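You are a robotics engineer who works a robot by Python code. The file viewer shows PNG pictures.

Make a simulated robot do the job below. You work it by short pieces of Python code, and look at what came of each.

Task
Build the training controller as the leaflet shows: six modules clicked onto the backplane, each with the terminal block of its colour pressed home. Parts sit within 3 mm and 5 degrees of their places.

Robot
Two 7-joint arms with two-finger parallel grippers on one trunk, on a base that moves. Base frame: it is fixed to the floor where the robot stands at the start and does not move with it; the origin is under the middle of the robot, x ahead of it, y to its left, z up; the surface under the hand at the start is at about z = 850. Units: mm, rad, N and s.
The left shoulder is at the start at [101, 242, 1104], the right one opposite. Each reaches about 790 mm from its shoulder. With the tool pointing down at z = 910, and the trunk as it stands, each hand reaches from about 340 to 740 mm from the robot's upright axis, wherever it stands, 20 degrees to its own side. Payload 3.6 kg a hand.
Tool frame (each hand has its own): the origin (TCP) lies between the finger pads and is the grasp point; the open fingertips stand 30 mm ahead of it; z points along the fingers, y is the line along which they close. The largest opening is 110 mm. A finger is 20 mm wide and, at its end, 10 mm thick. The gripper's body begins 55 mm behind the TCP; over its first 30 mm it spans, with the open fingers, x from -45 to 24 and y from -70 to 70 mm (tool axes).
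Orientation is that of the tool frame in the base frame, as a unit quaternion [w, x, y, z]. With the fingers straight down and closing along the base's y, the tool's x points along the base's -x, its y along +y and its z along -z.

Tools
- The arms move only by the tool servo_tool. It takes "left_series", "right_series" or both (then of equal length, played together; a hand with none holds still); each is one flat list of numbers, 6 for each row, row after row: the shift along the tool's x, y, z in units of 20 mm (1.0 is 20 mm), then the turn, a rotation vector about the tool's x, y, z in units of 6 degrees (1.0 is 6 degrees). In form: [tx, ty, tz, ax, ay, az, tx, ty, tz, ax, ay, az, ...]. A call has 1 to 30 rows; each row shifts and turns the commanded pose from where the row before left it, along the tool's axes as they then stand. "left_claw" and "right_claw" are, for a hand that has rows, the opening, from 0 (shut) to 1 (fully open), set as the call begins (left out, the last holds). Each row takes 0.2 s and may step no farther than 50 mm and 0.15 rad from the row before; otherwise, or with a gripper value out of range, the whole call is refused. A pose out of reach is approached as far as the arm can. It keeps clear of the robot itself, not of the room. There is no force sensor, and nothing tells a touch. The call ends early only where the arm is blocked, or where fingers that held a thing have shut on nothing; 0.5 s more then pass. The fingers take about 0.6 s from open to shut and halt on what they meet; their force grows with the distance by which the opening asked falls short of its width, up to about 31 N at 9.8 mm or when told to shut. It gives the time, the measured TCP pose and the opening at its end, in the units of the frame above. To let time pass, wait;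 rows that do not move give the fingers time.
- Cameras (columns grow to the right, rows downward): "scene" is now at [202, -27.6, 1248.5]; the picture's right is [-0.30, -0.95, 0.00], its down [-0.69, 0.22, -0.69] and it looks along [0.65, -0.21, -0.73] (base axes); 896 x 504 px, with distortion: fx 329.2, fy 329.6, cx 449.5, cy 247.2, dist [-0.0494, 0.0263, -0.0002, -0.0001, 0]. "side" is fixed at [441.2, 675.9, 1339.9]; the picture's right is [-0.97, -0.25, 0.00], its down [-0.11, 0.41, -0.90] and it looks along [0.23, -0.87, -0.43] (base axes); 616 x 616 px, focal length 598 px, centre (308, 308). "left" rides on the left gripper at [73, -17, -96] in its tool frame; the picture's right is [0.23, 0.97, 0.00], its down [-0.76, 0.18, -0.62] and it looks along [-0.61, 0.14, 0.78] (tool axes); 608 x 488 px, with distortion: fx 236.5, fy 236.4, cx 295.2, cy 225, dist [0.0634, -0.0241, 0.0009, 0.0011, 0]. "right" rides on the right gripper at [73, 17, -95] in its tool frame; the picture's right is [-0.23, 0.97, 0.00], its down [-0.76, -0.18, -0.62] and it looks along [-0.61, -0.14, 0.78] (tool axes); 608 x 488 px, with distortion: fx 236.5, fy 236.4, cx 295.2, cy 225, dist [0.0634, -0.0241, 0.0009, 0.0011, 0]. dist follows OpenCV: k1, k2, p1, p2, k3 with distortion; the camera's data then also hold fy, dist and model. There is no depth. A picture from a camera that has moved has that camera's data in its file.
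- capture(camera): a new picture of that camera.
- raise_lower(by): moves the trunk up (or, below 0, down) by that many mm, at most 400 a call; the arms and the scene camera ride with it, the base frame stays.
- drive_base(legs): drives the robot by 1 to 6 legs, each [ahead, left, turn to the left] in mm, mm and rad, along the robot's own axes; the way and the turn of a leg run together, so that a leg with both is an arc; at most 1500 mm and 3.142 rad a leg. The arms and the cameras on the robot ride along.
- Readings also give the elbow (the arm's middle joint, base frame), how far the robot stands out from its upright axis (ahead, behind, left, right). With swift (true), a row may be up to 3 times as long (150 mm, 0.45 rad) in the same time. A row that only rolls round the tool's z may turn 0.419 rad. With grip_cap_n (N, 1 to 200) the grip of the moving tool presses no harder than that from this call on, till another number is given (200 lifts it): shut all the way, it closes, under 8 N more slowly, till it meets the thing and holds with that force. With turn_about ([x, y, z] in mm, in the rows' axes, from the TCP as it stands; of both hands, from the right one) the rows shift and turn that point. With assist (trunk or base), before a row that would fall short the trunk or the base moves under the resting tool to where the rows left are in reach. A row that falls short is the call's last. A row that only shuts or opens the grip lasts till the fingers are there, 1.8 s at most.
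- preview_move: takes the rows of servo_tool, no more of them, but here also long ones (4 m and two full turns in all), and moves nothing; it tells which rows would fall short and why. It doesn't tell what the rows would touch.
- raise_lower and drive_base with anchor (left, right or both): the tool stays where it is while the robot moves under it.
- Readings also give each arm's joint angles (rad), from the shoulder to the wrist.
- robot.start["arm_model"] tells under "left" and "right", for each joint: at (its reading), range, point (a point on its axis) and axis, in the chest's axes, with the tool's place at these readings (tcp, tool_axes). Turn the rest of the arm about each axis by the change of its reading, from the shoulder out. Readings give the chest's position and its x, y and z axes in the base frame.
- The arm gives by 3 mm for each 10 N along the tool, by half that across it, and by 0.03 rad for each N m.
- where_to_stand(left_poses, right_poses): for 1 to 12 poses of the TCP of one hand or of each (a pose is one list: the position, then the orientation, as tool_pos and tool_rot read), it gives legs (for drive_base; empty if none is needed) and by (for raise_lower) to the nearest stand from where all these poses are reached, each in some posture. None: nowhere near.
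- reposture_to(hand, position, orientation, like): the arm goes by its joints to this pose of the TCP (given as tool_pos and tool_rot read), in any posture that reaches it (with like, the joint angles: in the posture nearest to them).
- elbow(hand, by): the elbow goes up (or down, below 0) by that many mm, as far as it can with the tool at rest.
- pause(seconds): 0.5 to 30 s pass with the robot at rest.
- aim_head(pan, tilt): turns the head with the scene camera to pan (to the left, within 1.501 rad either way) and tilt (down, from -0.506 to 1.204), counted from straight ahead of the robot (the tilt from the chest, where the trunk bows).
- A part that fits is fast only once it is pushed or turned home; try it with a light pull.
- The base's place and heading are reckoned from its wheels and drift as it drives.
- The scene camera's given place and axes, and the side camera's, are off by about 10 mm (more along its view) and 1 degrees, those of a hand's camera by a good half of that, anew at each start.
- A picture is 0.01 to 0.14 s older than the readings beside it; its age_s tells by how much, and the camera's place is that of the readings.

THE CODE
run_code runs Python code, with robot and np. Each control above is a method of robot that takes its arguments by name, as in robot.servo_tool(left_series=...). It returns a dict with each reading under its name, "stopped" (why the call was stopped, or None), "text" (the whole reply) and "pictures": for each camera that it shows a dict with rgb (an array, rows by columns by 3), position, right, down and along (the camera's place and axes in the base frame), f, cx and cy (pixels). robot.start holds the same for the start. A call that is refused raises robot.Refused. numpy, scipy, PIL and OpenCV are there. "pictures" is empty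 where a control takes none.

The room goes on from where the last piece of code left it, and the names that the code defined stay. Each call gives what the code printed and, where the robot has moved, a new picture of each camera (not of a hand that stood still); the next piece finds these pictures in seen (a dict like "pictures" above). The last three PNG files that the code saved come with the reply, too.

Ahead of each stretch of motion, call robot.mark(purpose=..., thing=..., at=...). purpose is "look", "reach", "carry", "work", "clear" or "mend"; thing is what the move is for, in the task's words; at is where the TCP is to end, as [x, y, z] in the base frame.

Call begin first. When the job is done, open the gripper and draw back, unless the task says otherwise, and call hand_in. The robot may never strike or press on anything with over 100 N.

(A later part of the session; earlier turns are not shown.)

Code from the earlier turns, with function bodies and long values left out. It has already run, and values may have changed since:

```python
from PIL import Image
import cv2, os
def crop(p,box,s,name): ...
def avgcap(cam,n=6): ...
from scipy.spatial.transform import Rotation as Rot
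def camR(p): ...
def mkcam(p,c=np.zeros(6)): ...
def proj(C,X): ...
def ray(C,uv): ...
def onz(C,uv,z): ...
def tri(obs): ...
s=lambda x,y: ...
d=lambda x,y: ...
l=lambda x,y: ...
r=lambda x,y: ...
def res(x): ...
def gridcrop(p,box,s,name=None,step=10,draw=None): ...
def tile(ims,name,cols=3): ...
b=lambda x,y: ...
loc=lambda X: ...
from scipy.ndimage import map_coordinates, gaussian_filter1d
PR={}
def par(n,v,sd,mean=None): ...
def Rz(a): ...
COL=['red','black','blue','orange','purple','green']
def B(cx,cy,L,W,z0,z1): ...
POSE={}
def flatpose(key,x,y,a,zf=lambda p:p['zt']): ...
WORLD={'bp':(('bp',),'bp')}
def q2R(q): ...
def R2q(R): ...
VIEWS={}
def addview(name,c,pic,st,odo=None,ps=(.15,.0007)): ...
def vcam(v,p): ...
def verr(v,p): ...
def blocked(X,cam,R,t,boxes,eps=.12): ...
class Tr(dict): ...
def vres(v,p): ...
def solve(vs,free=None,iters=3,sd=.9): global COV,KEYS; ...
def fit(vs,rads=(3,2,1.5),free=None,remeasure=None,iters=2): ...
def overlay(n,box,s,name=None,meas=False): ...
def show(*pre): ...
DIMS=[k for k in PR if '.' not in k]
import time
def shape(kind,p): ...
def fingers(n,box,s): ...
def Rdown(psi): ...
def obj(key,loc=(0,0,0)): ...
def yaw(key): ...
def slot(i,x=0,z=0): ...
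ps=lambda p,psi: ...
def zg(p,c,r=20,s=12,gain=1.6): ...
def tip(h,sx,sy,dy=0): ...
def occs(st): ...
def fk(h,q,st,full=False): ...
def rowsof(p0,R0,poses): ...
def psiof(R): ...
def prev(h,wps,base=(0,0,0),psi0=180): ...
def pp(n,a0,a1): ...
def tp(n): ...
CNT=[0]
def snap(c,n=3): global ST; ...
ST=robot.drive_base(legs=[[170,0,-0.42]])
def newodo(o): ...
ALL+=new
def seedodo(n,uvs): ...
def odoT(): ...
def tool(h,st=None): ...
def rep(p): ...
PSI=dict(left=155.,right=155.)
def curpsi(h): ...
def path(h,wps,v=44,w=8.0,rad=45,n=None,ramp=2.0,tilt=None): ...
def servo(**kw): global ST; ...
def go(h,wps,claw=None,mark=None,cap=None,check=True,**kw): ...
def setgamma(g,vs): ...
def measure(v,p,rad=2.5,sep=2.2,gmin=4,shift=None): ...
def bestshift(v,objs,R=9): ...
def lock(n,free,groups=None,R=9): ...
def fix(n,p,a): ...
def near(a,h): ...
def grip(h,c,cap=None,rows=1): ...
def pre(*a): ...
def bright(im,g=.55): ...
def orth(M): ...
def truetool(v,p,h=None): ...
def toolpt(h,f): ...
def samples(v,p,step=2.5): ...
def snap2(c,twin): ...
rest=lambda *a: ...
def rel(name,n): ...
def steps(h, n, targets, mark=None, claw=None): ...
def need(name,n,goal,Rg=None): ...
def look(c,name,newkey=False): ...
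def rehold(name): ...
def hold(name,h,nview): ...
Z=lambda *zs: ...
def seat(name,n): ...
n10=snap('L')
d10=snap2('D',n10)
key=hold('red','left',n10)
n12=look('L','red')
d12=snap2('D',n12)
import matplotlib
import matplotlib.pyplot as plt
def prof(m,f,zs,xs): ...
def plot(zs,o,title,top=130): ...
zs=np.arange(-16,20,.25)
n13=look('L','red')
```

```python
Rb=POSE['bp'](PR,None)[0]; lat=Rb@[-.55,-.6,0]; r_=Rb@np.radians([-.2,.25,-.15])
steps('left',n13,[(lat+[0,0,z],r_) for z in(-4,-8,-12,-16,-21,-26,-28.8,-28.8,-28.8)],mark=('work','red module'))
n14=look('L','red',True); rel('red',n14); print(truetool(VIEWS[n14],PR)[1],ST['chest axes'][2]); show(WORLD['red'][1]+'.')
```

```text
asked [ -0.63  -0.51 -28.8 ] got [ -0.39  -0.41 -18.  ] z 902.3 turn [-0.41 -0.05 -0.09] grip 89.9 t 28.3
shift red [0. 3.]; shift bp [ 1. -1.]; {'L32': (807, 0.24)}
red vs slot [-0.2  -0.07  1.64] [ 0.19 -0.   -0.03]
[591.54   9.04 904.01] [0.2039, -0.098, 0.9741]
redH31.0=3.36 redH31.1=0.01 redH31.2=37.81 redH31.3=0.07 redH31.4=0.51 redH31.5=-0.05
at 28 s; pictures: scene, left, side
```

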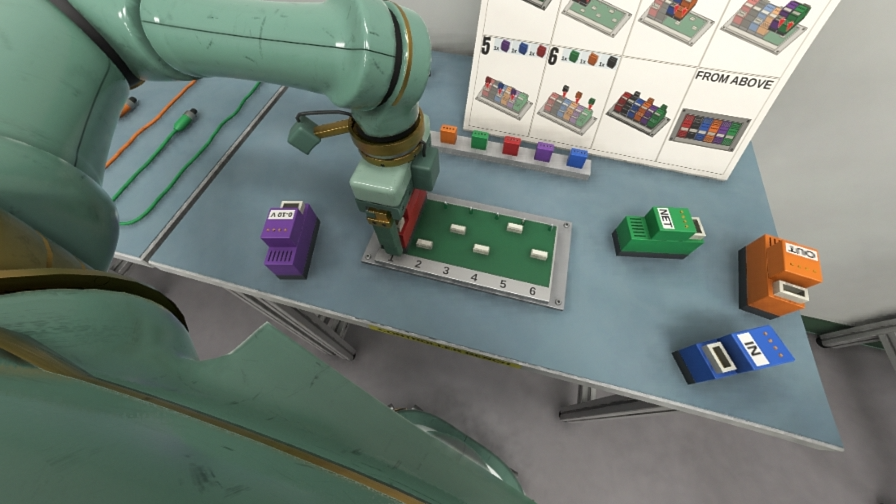

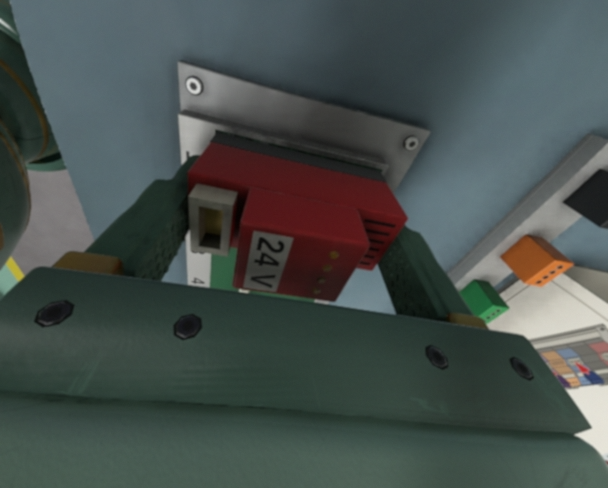

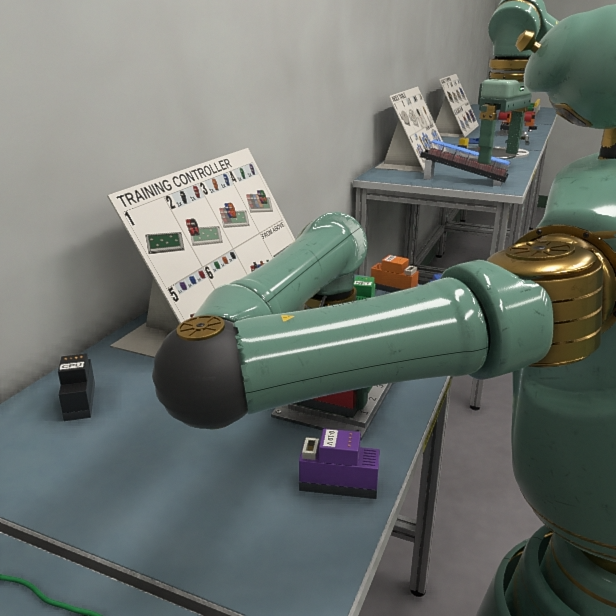

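```python
def sideh(m,i=0,ch=0):
    zs=np.arange(8,24,.1); o=prof(m,lambda x,z:obj('bp',(x,(2.5-i)*PR['pitch']+17.1,PR['bh']+z)),zs,np.arange(-40,-10,.5)); f=o[:,0]-o[:,1]; return float(np.interp((f[:10].mean()+f[-10:].mean())/2,np.maximum.accumulate(f),zs))
d14=snap2('D',n14)
steps('left',n14,Z(6,11.5,14.2,14.2),mark=('work','red module'))
n15=look('L','red',True); rel('red',n15); print(truetool(VIEWS[n15],PR)[1],ST['chest axes'][2]); show(WORLD['red'][1]+'.')
d15=snap2('D',n15); print([round(sideh(m),2) for m in(d10,d12,d14,d15)])
```

```text
asked [ 0.   0.  14.2] got [0. 0. 0.] z 902.3 turn [0. 0. 0.] grip 89.9 t 29.2
shift red [0. 0.]; shift bp [ 0.5 -1. ]; {'L35': (811, 0.23)}
red vs slot [-0.28 -0.05  1.64] [ 0.2   0.07 -0.04]
[591.53   9.04 904.  ] [0.206, -0.098, 0.9736]
redH34.0=3.37 redH34.1=-0.05 redH34.2=37.80 redH34.3=0.11 redH34.4=0.52 redH34.5=-0.04
[15.06, 17.41, 14.91, 14.94]
at 29 s; pictures: scene, side
```

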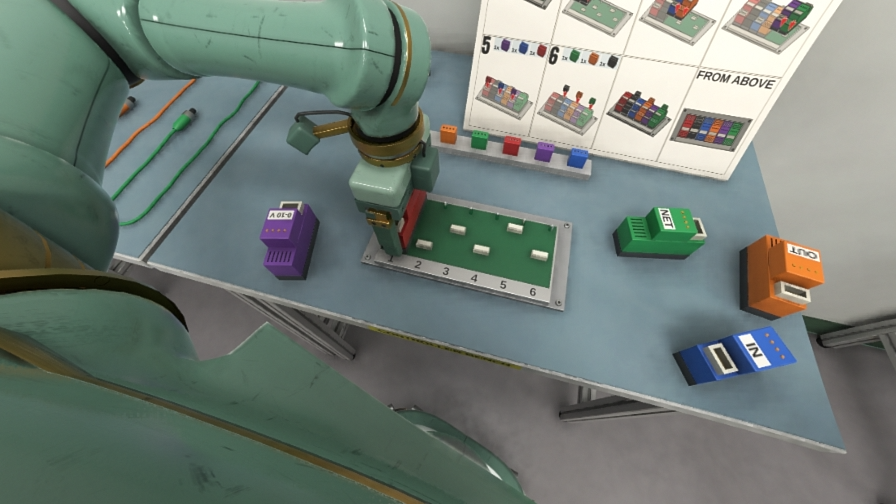

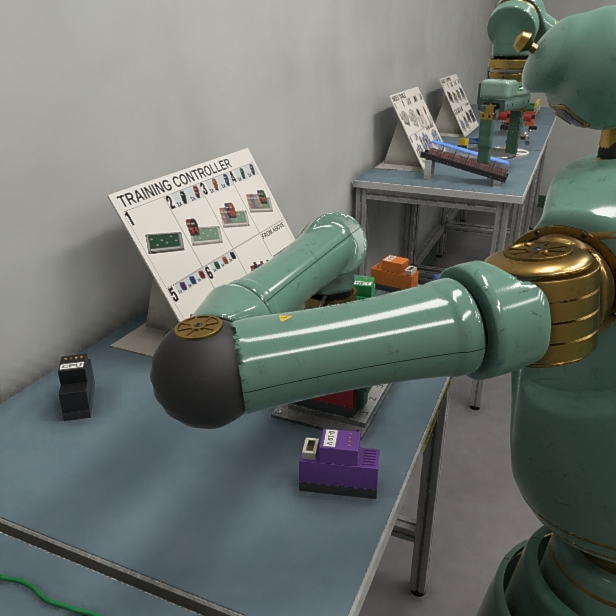

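```python
def seat(name,n):
    R,t=POSE[WORLD[name][1]](PR,VIEWS[n]); CNT[0]+=1; key=f'{name}S{CNT[0]}'
    flatpose(key,t[0],t[1],np.radians(psiof(R)),lambda p:p['zt']+p['bh']+p['seat']); WORLD[name]=(WORLD[name][0],key); return key
ks=seat('red',n15); ALL.append(n15)
p,_=tool('left'); robot.mark(purpose='clear',thing='red module',at=rep(p+[0,0,75]))
grip('left',1,rows=2)
n16=snap('L'); lock(n16,pre(n16+':',ks+'.')); ALL.append(n16); rel('red',n16)
up=truetool(VIEWS[n16],PR)[1]-truetool(VIEWS[n15],PR)[1]; print('spring',up,ST['chest axes'][2],ST['t'])
p1,_=tool('left')
if up[2]>.9:
    a=yaw('black0')+90
    go('left',[(p1+[0,0,85],PSI['left']),(obj('black0',(0,0,135)),a),(obj('black0',(0,0,100)),a)],mark=('reach','black module'),rad=30)
    n=snap('L'); lock(n,pre(n+':')); ALL.append(n); show(n+':')
    R,t=truetool(VIEWS[n],PR); print('module in tool',R.T@(obj('black0')-t))
```

```text
grip 109.9 moved [-0.8   1.36 -2.99] [ 0.48 -0.04 -0.  ]
shift bp [1.5 2. ]; {'L38': (842, 0.25)}
red vs slot [ 0.08 -0.51  1.2 ] [0.   0.   0.08]
spring [ 1.14 -0.55  2.54] [0.2055, -0.098, 0.9737] 30.0
left 12 rows; at [940.85  75.14 949.3 ] err [-0.19 -1.48 -0.27] rot err [0.   0.   0.21] grip 109.9 q [1.646, 0.562, -0.85, 0.665, 1.826, -2.321, -1.379] chest z 1108.9
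shift bp [-0.5  0. ]; {'L39': (275, 0.25)}
L39:0=-0.01 L39:1=-0.16 L39:2=0.08 L39:3=-0.02 L39:4=0.02 L39:5=0.01
module in tool [ 0.79 -0.89 99.88]
at 33 s; pictures: scene, left, side
```

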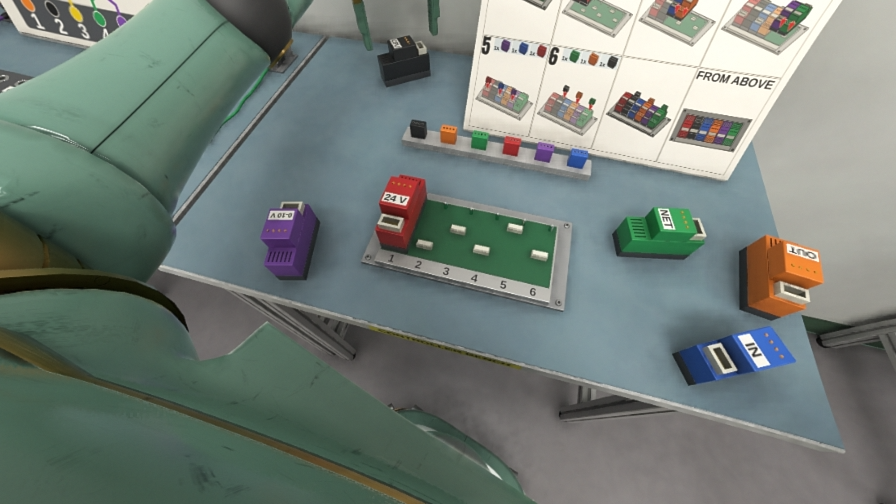

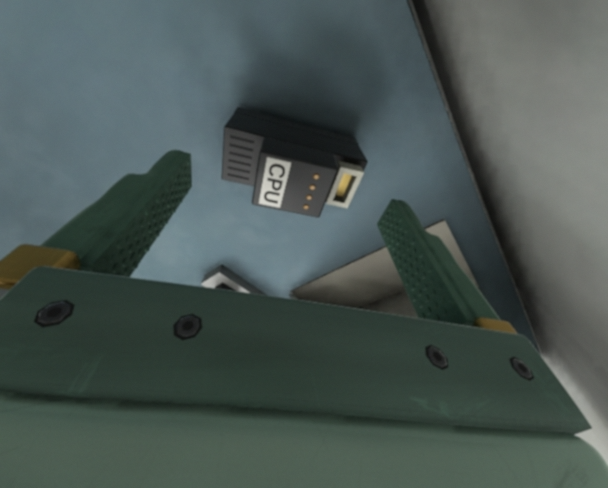

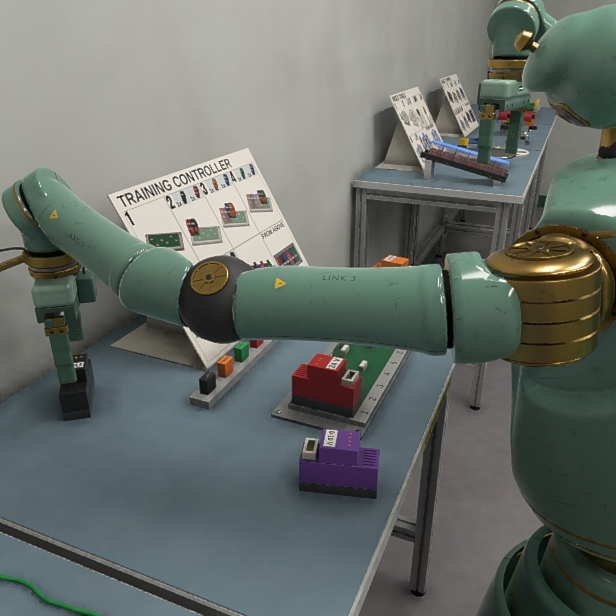

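```python
def pickmod(name,h,n,k0,zg=42):
    c=h[0].upper(); a=near(yaw(k0)+90,h)
    if abs(a-PSI[h])>90: a=near(yaw(k0)-90,h)
    go(h,[fix(n,obj(k0,(0,0,zg)),a)],mark=('reach',name+' module'),v=26)
    n1=snap(c); lock(n1,pre(n1+':')); ALL.append(n1)
    R,t=truetool(VIEWS[n1],PR); e=R.T@(obj(k0)-t); print('module in tool',e); assert np.abs(e-[0,0,zg]).max()<3.5
    grip(h,0,rows=2); assert 86<ST[h+'_grip_width']<92
    key=hold(name,h,n1); n2=look(c,name); ALL.append(n2); show(key+'.'); return key
def heldoff(name,a): k=WORLD[name][1]; return Rdown(a)@[PR[k+'.0'],PR[k+'.1'],PR[k+'.2']]
for c in 'SD': m=snap2(c,n); lock(m,pre(m+':')); ALL.append(m)
key=pickmod('black','left',n,'black0')
p,_=tool('left'); a=yaw('bp')+90; off=heldoff('black',a); side=Rb@[0,-1,0]
go('left',[(p+[0,0,20],PSI['left']),(p+[-25,0,85],PSI['left']),(np.array([760,40,0])+[0,0,p[2]+100],55),(slot(1,0,88)+5*side-off,a),(slot(1,0,20)+4*side-off,a)],claw=0,mark=('carry','black module'),v=34,rad=22,ramp=3)
n5=look('L','black'); rel('black',n5); ALL.append(n5)
```

```text
shift bp [0. 0.]; {'S40': (1519, 0.14)}
shift bp [0. 0.]; {'D41': (475, 0.22)}
left 4 rows; at [939.21  77.41 892.2 ] err [-1.81  1.14  0.78] rot err [0.08 0.14 0.  ] grip 109.9 q [1.525, 0.583, -0.841, 0.714, 1.735, -2.171, -1.456] chest z 1108.9
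shift bp [ 1.5 -2.5]; {'L42': (324, 0.32)}
module in tool [ 0.79  2.   44.35]
grip 89.7 moved [0.26 0.14 0.5 ] [-0.11 -0.03 -0.  ]
shift black [0.5 0. ]; shift bp [0. 0.]; {'L44': (331, 0.24)}
blackH43.0=0.89 blackH43.1=0.35 blackH43.2=43.56 blackH43.3=-0.26 blackH43.4=-0.21 blackH43.5=-0.30
left 17 rows; at [586.75 -28.22 930.5 ] err [0.95 0.25 2.4 ] rot err [0.25 0.06 0.01] grip 89.7 q [1.754, 0.881, -1.454, 2.36, 2.285, -2.023, 0.859] chest z 1108.4
shift black [ 0.  -0.5]; shift bp [0.5 1.5]; {'L45': (1141, 0.27)}
black vs slot [-0.08 -3.43 22.88] [-0.06 -0.    0.12]
at 39 s; pictures: scene, left, side
```

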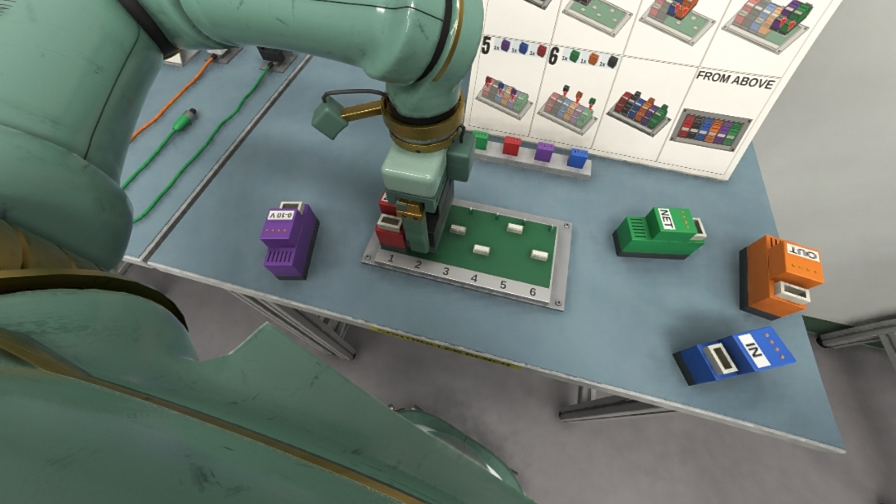

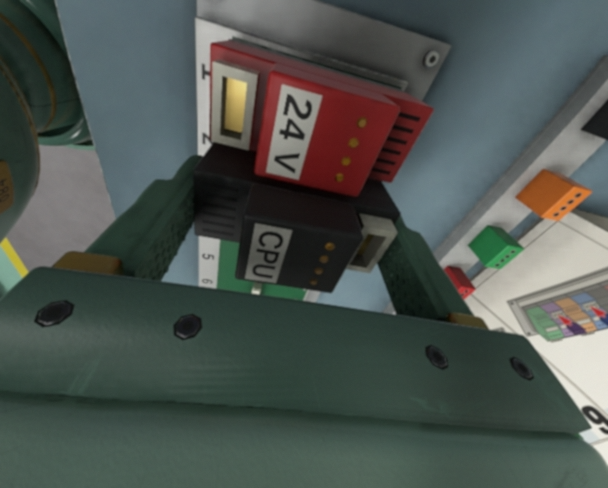

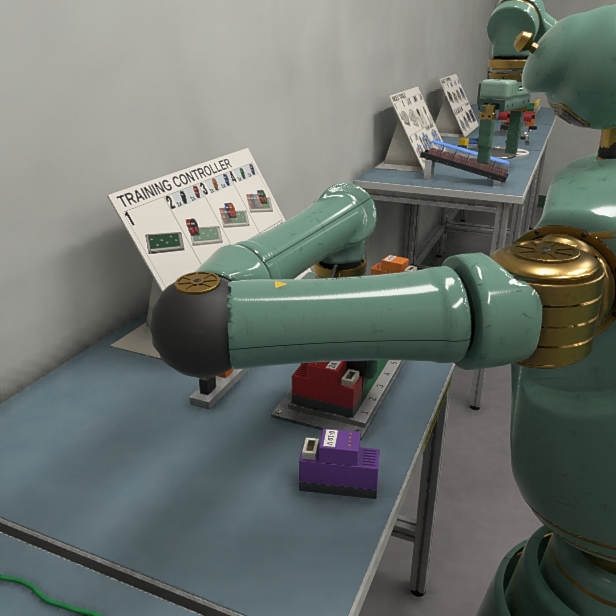

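```python
key=rehold('black'); VIEWS[n5]['objs']=dict(WORLD)
s5=snap2('S',n5); lock(s5,pre(s5+':')); ALL.append(s5)
t0=time.time(); fit(ALL,(1.5,1.5)); print(time.time()-t0); show(*DIMS,'seat'); show('L.',key+'.',n5+':','bp.','o1.')
rel('red',n5); rel('black',n5)
Image.fromarray(bright(overlay(n5,(170,0,470,310),4.5),.7)).save('a.png')
```

```text
shift bp [0. 0.]; {'S47': (1246, 0.13)}
{'S0': (894, 0.15), 'D0': (791, 0.22), 'L0': (200, 0.2), 'R0': (240, 0.18), 'S1': (935, 0.17), 'S2': (1454, 0.13), 'L3': (795, 0.13), 'R4': (320, 0.16), 'L5': (508, 0.21), 'L6': (700, 0.3), 'L8': (763, 0.21), 'L9': (882, 0.17), 'L10': (673, 0.33), 'L12': (772, 0.26), 'L13': (830, 0.18), 'L14': (879, 0.14), 'S15': (1273, 0.13), 'L16': (920, 0.14), 'L22': (813, 0.16), 'L23': (851, 0.19), 'L28': (934, 0.13), 'L30': (906, 0.14), 'L35': (812, 0.16), 'L38': (794, 0.16), 'L39': (271, 0.21), 'S40': (1511, 0.14), 'D41': (472, 0.2), 'L42': (323, 0.26), 'L44': (336, 0.21), 'L45': (1094, 0.18), 'S47': (1244, 0.14)}
5.740313768386841
mL=89.72 mW=34.94 mhb=13.82 mh1=43.83 mLt=43.27 mh2=66.17 sx=33.87 sL=15.07 sW=26.91 sh=9.31 hL=8.60 hW=20.74 lx=-10.75 lL=13.05 lW=29.90 gL=91.90 gW=217.54 bh=14.96 bB=48.66 bF=63.69 bW=222.47 pL=131.56 pW=262.85 ph=5.49 cL=6.00 cW=19.15 ch=10.05 tL=14.21 tW=23.46 th=24.12 rh=13.15 c0=16.11 c1=-28.00 c2=5.02 c3=-16.94 c4=26.14 c5=-5.90 zt=849.26 pitch=36.32 seat=1.19
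L.0=0.06 L.1=-2.31 L.2=10.41 L.3=-0.19 L.4=0.53 L.5=-0.68 bp.x=578.98 bp.y=-77.48 bp.a=-8.57 o1.x=-2.82 o1.y=-2.70 o1.a=1.10 L45:0=-0.07 L45:1=0.10 L45:2=-0.44 L45:3=0.03 L45:4=0.07 L45:5=0.04 blackH46.0=1.12 blackH46.1=0.18 blackH46.2=43.63 blackH46.3=-0.11 blackH46.4=-0.09 blackH46.5=-0.11
red vs slot [ 0.   -0.42  1.19] [0.   0.   0.18]
black vs slot [-0.21 -3.37 22.83] [-0.08  0.1   0.15]
at 39 s; pictures: a.png
```

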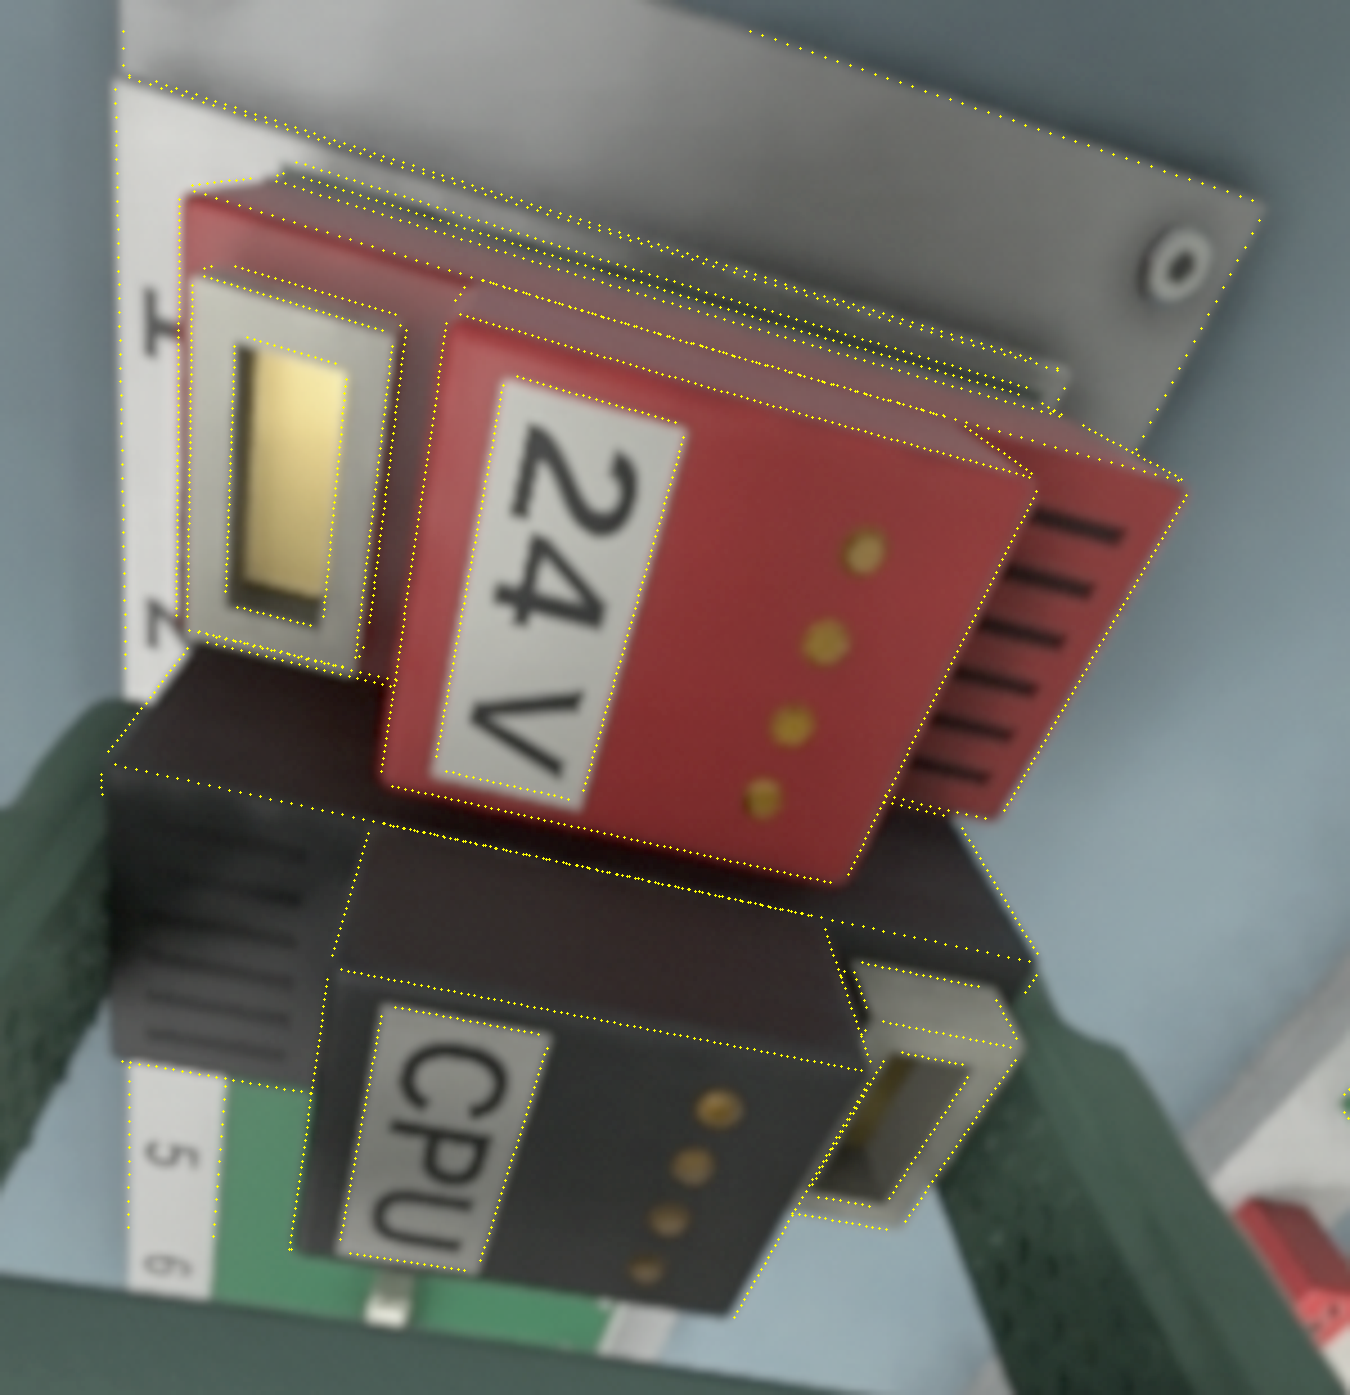

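```python
def goal(i,z): return slot(i,0,z)+POSE['bp'](PR,None)[0]@[0,-.16*(2.5-i),0]
def align(name,h,n,z=13.5,gr=.6):
    i=COL.index(name); v=VIEWS[n]; R,t=POSE[WORLD[name][1]](PR,v); Rb=POSE['bp'](PR,None)[0]
    Rg=Rot.from_rotvec(Rot.from_matrix(Rb@R.T).as_rotvec()*gr).as_matrix()@R
    d_,r_=need(name,n,goal(i,z),Rg)
    steps(h,n,[(d_*[.75,.75,.4],r_*.75),(d_*[1,1,.8],r_),(d_,r_)],mark=('carry',name+' module'))
    m=look(h[0].upper(),name); e,a=rel(name,m); e[1]+=.16*(2.5-i); return m,e,a
def press(name,h,n,lag=10.5):
    i=COL.index(name); d_,r_=need(name,n,goal(i,1.3)); lat=d_*[.6,.6,0]; dz=d_[2]
    zs=[dz*.25,dz*.6,dz*.95,dz-lag*.4,dz-lag*.8,dz-lag,dz-lag,dz-lag]
    steps(h,n,[(lat+[0,0,z],r_*.6) for z in zs],mark=('work',name+' module'))
    m=look(h[0].upper(),name,True); e,a=rel(name,m); show(WORLD[name][1]+'.')
    L=(truetool(VIEWS[m],PR)[1][2]-truetool(VIEWS[n],PR)[1][2])-zs[-1]; print('lag',L,'gauge',ST['chest axes'][2]); return m,e,L
n6,e,a=align('black','left',n5); print(ST['chest axes'][2])
if np.abs(e[:2]).max()<.8: n7,e,L=press('black','left',n6)
```

```text
asked [ 0.63  3.04 -9.33] got [ -0.33   1.59 -11.  ] z 919.5 turn [-0.09 -0.08  0.  ] grip 89.7 t 39.6
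shift black [ 0.5 -0.5]; shift bp [0.  1.5]; {'L48': (1212, 0.21)}
black vs slot [ 0.38 -0.76 11.76] [-0.1  -0.02  0.12]
[0.2056, -0.098, 0.9737]
asked [ -0.18   0.3  -20.96] got [  0.56   2.31 -10.1 ] z 909.4 turn [ 0.15 -0.17 -0.07] grip 89.7 t 41.3
shift black [0. 0.]; shift bp [0.  2.5]; {'L50': (1271, 0.24)}
black vs slot [ 0.27 -0.27  1.24] [ 0.13 -0.22  0.24]
blackH49.0=1.23 blackH49.1=0.23 blackH49.2=43.62 blackH49.3=-0.17 blackH49.4=0.02 blackH49.5=-0.28
lag 10.38000742898646 gauge [0.2037, -0.0976, 0.9742]
at 41 s; pictures: scene, left, side
```

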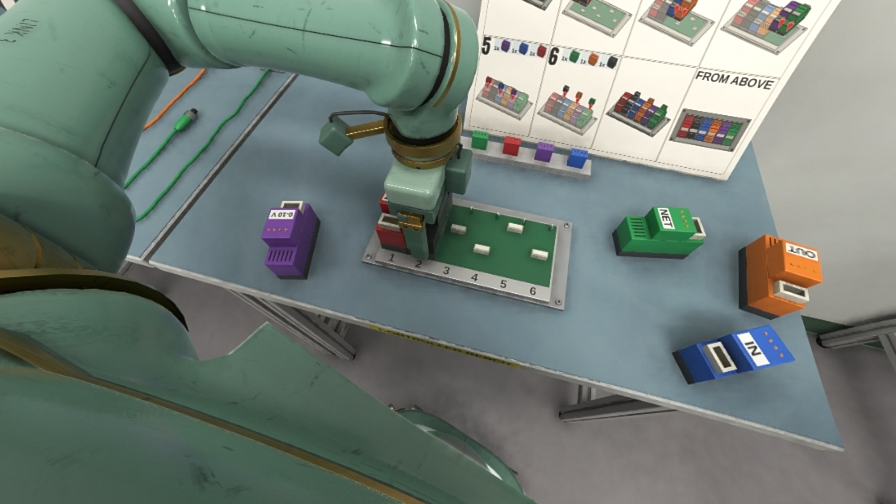

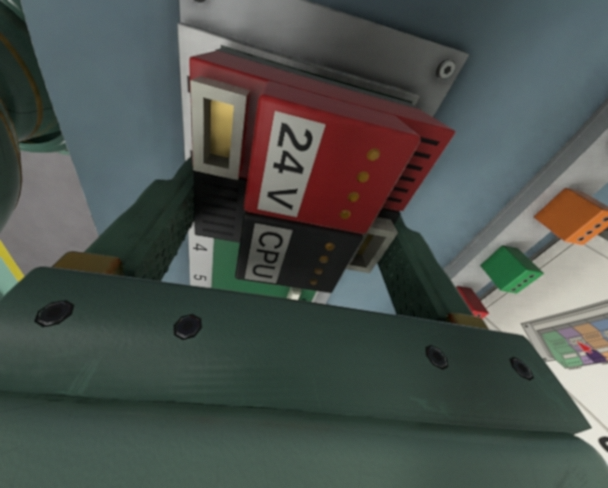

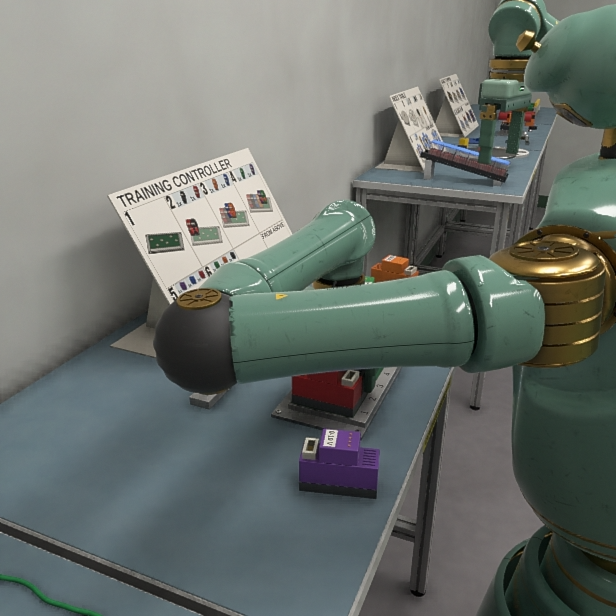

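```python
def pull(name,h,n,L,extra=3.8,thing=None):
    u_=L+extra; steps(h,n,Z(u_*.42,u_*.8,u_,u_),mark=('work',thing or name+' module'))
    m=look(h[0].upper(),name,True); dz=POSE[WORLD[name][1]](PR,VIEWS[m])[1]-POSE[VIEWS[n]['objs'][name][1]](PR,VIEWS[n])[1]
    print('part moved',dz,'gauge',ST['chest axes'][2]); return m,dz[2]
def letgo(name,h,n):
    ks=seat(name,n); p,_=tool(h); robot.mark(purpose='clear',thing=name+' module',at=rep(p+[0,0,75]))
    grip(h,1,rows=2); m=snap(h[0].upper()); lock(m,pre(m+':',ks+'.')); ALL.append(m); rel(name,m)
    up=truetool(VIEWS[m],PR)[1]-truetool(VIEWS[n],PR)[1]; print('spring',up,ST['chest axes'][2],ST['t']); return up[2]
ALL.append(n6)
n8,dz=pull('black','left',n7,L)
if dz<.2: up=letgo('black','left',n8)
```

```text
asked [ 0.    0.   14.18] got [0. 0. 0.] z 909.4 turn [0. 0. 0.] grip 89.7 t 42.2
shift black [0. 0.]; shift bp [0.  2.5]; {'L52': (1263, 0.22)}
part moved [-0.01  0.01  0.04] gauge [0.2063, -0.0985, 0.9735]
grip 109.9 moved [-1.96  0.34 -4.51] [0. 0. 0.]
shift bp [-0.5  0. ]; {'L54': (1261, 0.23)}
black vs slot [ 0.08 -0.57  1.19] [0.   0.   0.18]
spring [ 0.54 -0.68  4.87] [0.2055, -0.0981, 0.9737] 43.0
at 43 s; pictures: scene, left, side
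```

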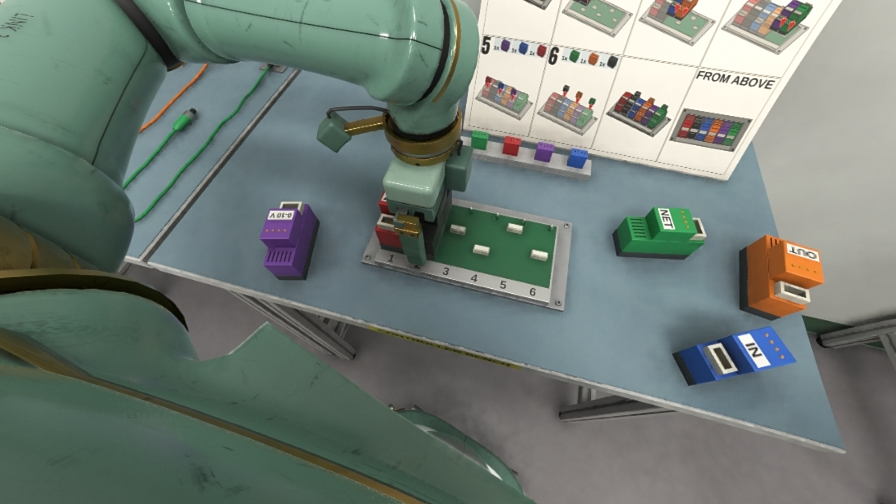

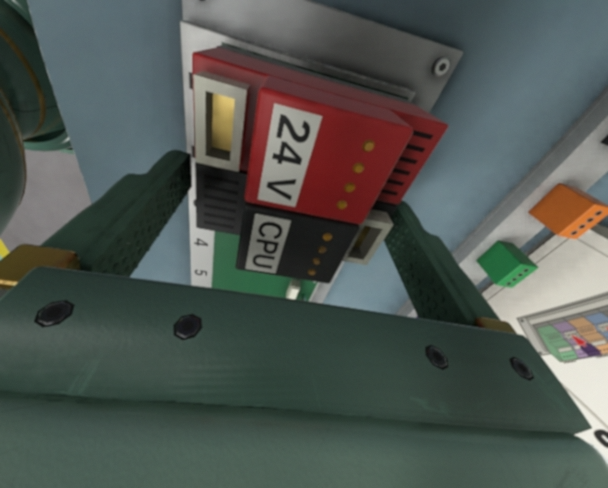

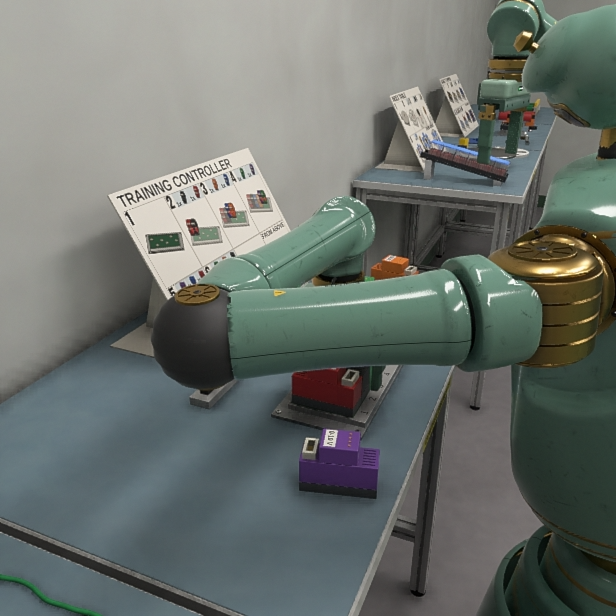

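```python
def go2(wl,wr,mark,at,cl=None,cr=None,kl={},kr={}):
    nl=len(path('left',wl,**kl))//6; nr=len(path('right',wr,**kr))//6; N=max(nl,nr); print(nl,nr); assert N<=30
    a=dict(left_series=path('left',wl,n=N,**kl),right_series=path('right',wr,n=N,**kr))
    t=robot.preview_move(**a)['text']
    if 'fall short' in t or 'every row is in reach' not in t: raise Exception(t)
    robot.mark(purpose=mark[0],thing=mark[1],at=rep(at))
    if cl is not None: a['left_claw']=cl
    if cr is not None: a['right_claw']=cr
    r=servo(**a)
    for h,w in(('left',wl),('right',wr)):
        PSI[h]=w[-1][1]; p,R=tool(h); print(h,'at',p,'err',p-w[-1][0],'q',ST[h+'_joint angles'])
    if r['stopped']: raise Exception('stopped')
p1,_=tool('left'); tgt=obj('blue0',(0,0,105)); a=yaw('blue0')+90
go2([(p1+[0,0,85],PSI['left']),(np.array([625,215,995.]),-84)],[(obj('blue0',(0,0,150)),a),(tgt,a)],('reach','blue module'),tgt,kl=dict(rad=22),cr=1)
n=snap('R'); lock(n,pre(n+':')); ALL.append(n); show(n+':')
m=snap('L'); lock(m,pre(m+':')); ALL.append(m)
R,t=truetool(VIEWS[n],PR); print('module in tool',R.T@(obj('blue0')-t))
overlay(n,(0,0,608,320),2.6,'a.png');
```

```text
24 20
left at [625.81 215.99 992.1 ] err [ 0.81  0.99 -2.9 ] q [1.506, 1.801, -1.0, 2.347, 2.553, -2.135, -2.866]
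right at [ 454.11 -370.31  952.3 ] err [-0.3  -0.7  -1.96] q [1.768, 0.876, -1.386, 2.274, -2.201, 2.11, -0.061]
shift bp [-3.  0.]; {'R55': (573, 0.32)}
R55:0=0.15 R55:1=-0.92 R55:2=0.50 R55:3=-0.18 R55:4=0.00 R55:5=0.00
shift bp [-0.5  3. ]; {'L56': (338, 0.22)}
module in tool [  0.82  -0.52 103.54]
at 48 s; pictures: scene, right, left, side, a.png
```

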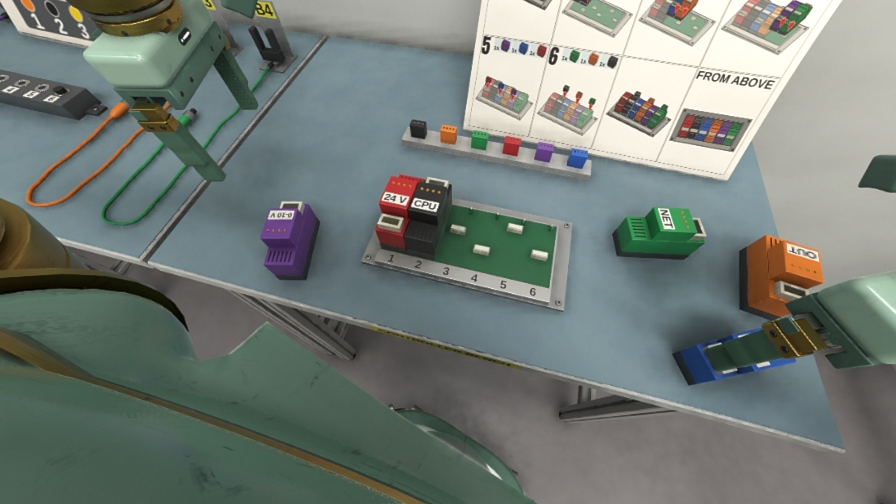

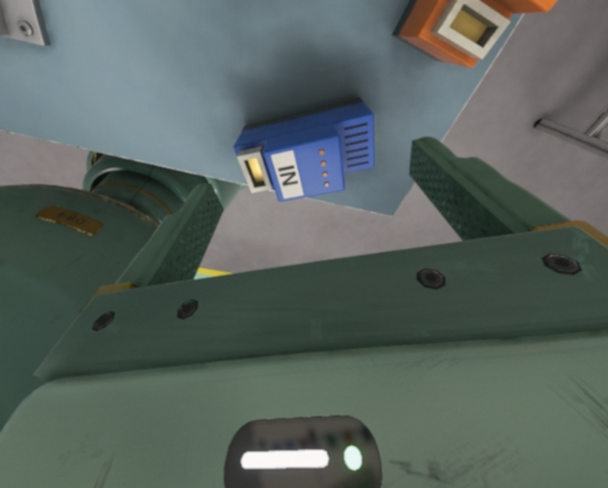

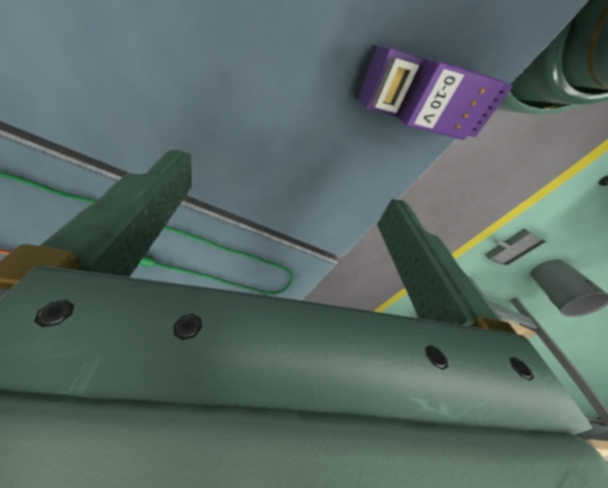

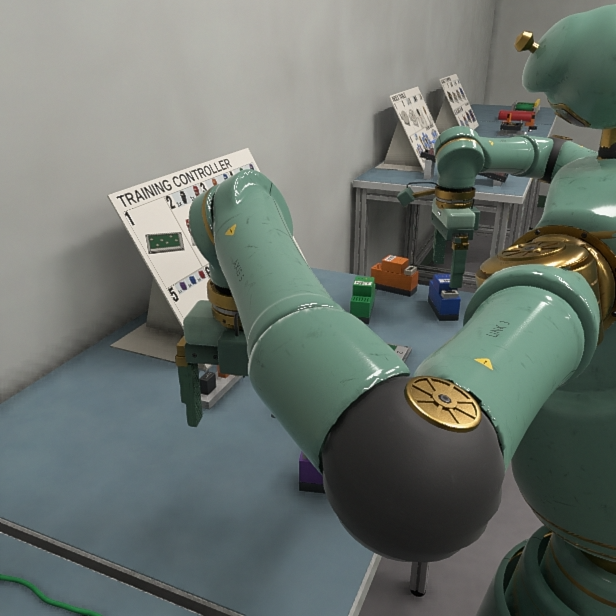

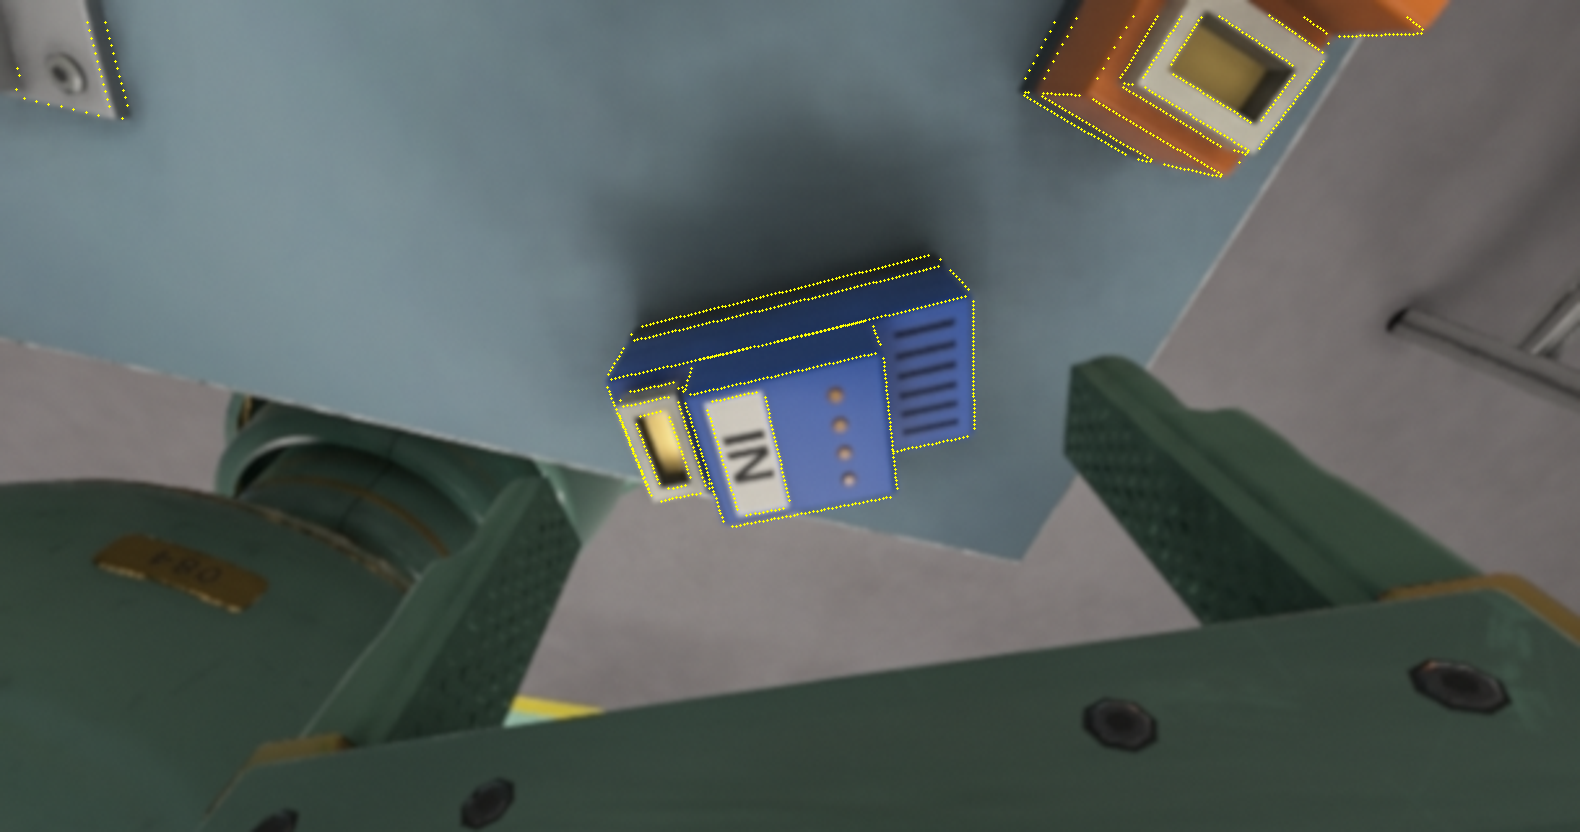

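```python
m=snap2('S',n); lock(m,pre(m+':')); ALL.append(m)
def gfit(rads=(1.5,),new=6): 
    for rad in rads:
        for m in ALL[-new:]: measure(VIEWS[m],PR,rad)
        solve(ALL,None,2)
    print({m:round(float(np.median(np.abs(vres(VIEWS[m],PR)))),2) for m in ALL[-new:]})
gfit((1.5,1.5)); show('R.')
key=pickmod('blue','right',n,'blue0'); gfit((1.5,1.5)); show('R.',key+'.')
p,_=tool('right'); a=yaw('bp')+90; off=heldoff('blue',a)
go('right',[(p+[0,0,50],PSI['right']),(slot(2,0,48)+22*side-off,a),(slot(2,0,20)+5*side-off,a)],claw=0,mark=('carry','blue module'),v=34,rad=25,ramp=3)
n5=look('R','blue',True); ALL.append(n5); s5=snap2('S',n5); lock(s5,pre(s5+':')); ALL.append(s5); gfit((1.5,1.5)); show('R.',WORLD['blue'][1]+'.')
rel('red',n5);rel('black',n5);rel('blue',n5)
Image.fromarray(bright(overlay(n5,(150,0,450,300),4.5),.7)).save('a.png')
```

```text
shift bp [0. 0.]; {'S57': (1228, 0.15)}
{'S47': 0.14, 'L48': 0.17, 'L54': 0.17, 'R55': 0.22, 'L56': 0.18, 'S57': 0.15}
R.0=-6.00 R.1=6.92 R.2=7.37 R.3=-0.04 R.4=-0.32 R.5=-0.74
right 4 rows; at [ 455.56 -370.58  893.3 ] err [ 1.15 -0.28  1.98] rot err [-0.37  0.18 -0.11] grip 109.9 q [1.635, 0.88, -1.464, 2.281, -2.327, 1.99, -0.003] chest z 1108.7
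shift bp [ 0.5 -2.5]; {'R58': (746, 0.28)}
module in tool [-0.96 -1.11 42.65]
grip 89.5 moved [-0.54  1.4   0.61] [ 0.26 -0.19 -0.  ]
shift blue [1. 0.]; shift bp [ 4. -3.]; {'R60': (728, 0.25)}
blueH59.0=-1.02 blueH59.1=0.35 blueH59.2=43.05 blueH59.3=0.04 blueH59.4=0.27 blueH59.5=-0.00
{'L54': 0.16, 'R55': 0.23, 'L56': 0.17, 'S57': 0.15, 'R58': 0.22, 'R60': 0.23}
R.0=-6.22 R.1=7.36 R.2=8.06 R.3=0.12 R.4=-0.23 R.5=-0.75 blueH59.0=-1.38 blueH59.1=0.28 blueH59.2=43.49 blueH59.3=-0.08 blueH59.4=0.38 blueH59.5=-0.08
right 14 rows; at [580.82 -62.18 930.6 ] err [0.02 0.77 2.61] rot err [-0.32  0.03 -0.04] grip 89.3 q [1.859, -0.23, -1.569, 1.482, -2.126, 1.895, -0.745] chest z 1108.9
shift blue [-0.5 -1. ]; shift bp [ 2. -5.]; {'R62': (940, 0.31)}
shift bp [0. 0.]; {'S63': (1038, 0.15)}
{'L56': 0.19, 'S57': 0.15, 'R58': 0.22, 'R60': 0.2, 'R62': 0.25, 'S63': 0.15}
R.0=-6.47 R.1=7.67 R.2=8.12 R.3=0.16 R.4=-0.24 R.5=-0.76 blueH61.0=-0.79 blueH61.1=0.42 blueH61.2=42.85 blueH61.3=-0.31 blueH61.4=0.41 blueH61.5=-0.66
red vs slot [ 0.02 -0.46  1.14] [0.   0.   0.17]
black vs slot [ 0.11 -0.51  1.14] [0.   0.   0.02]
blue vs slot [ 1.14 -1.54 23.11] [ 0.45 -0.64  0.77]
at 54 s; pictures: scene, right, side, a.png
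```

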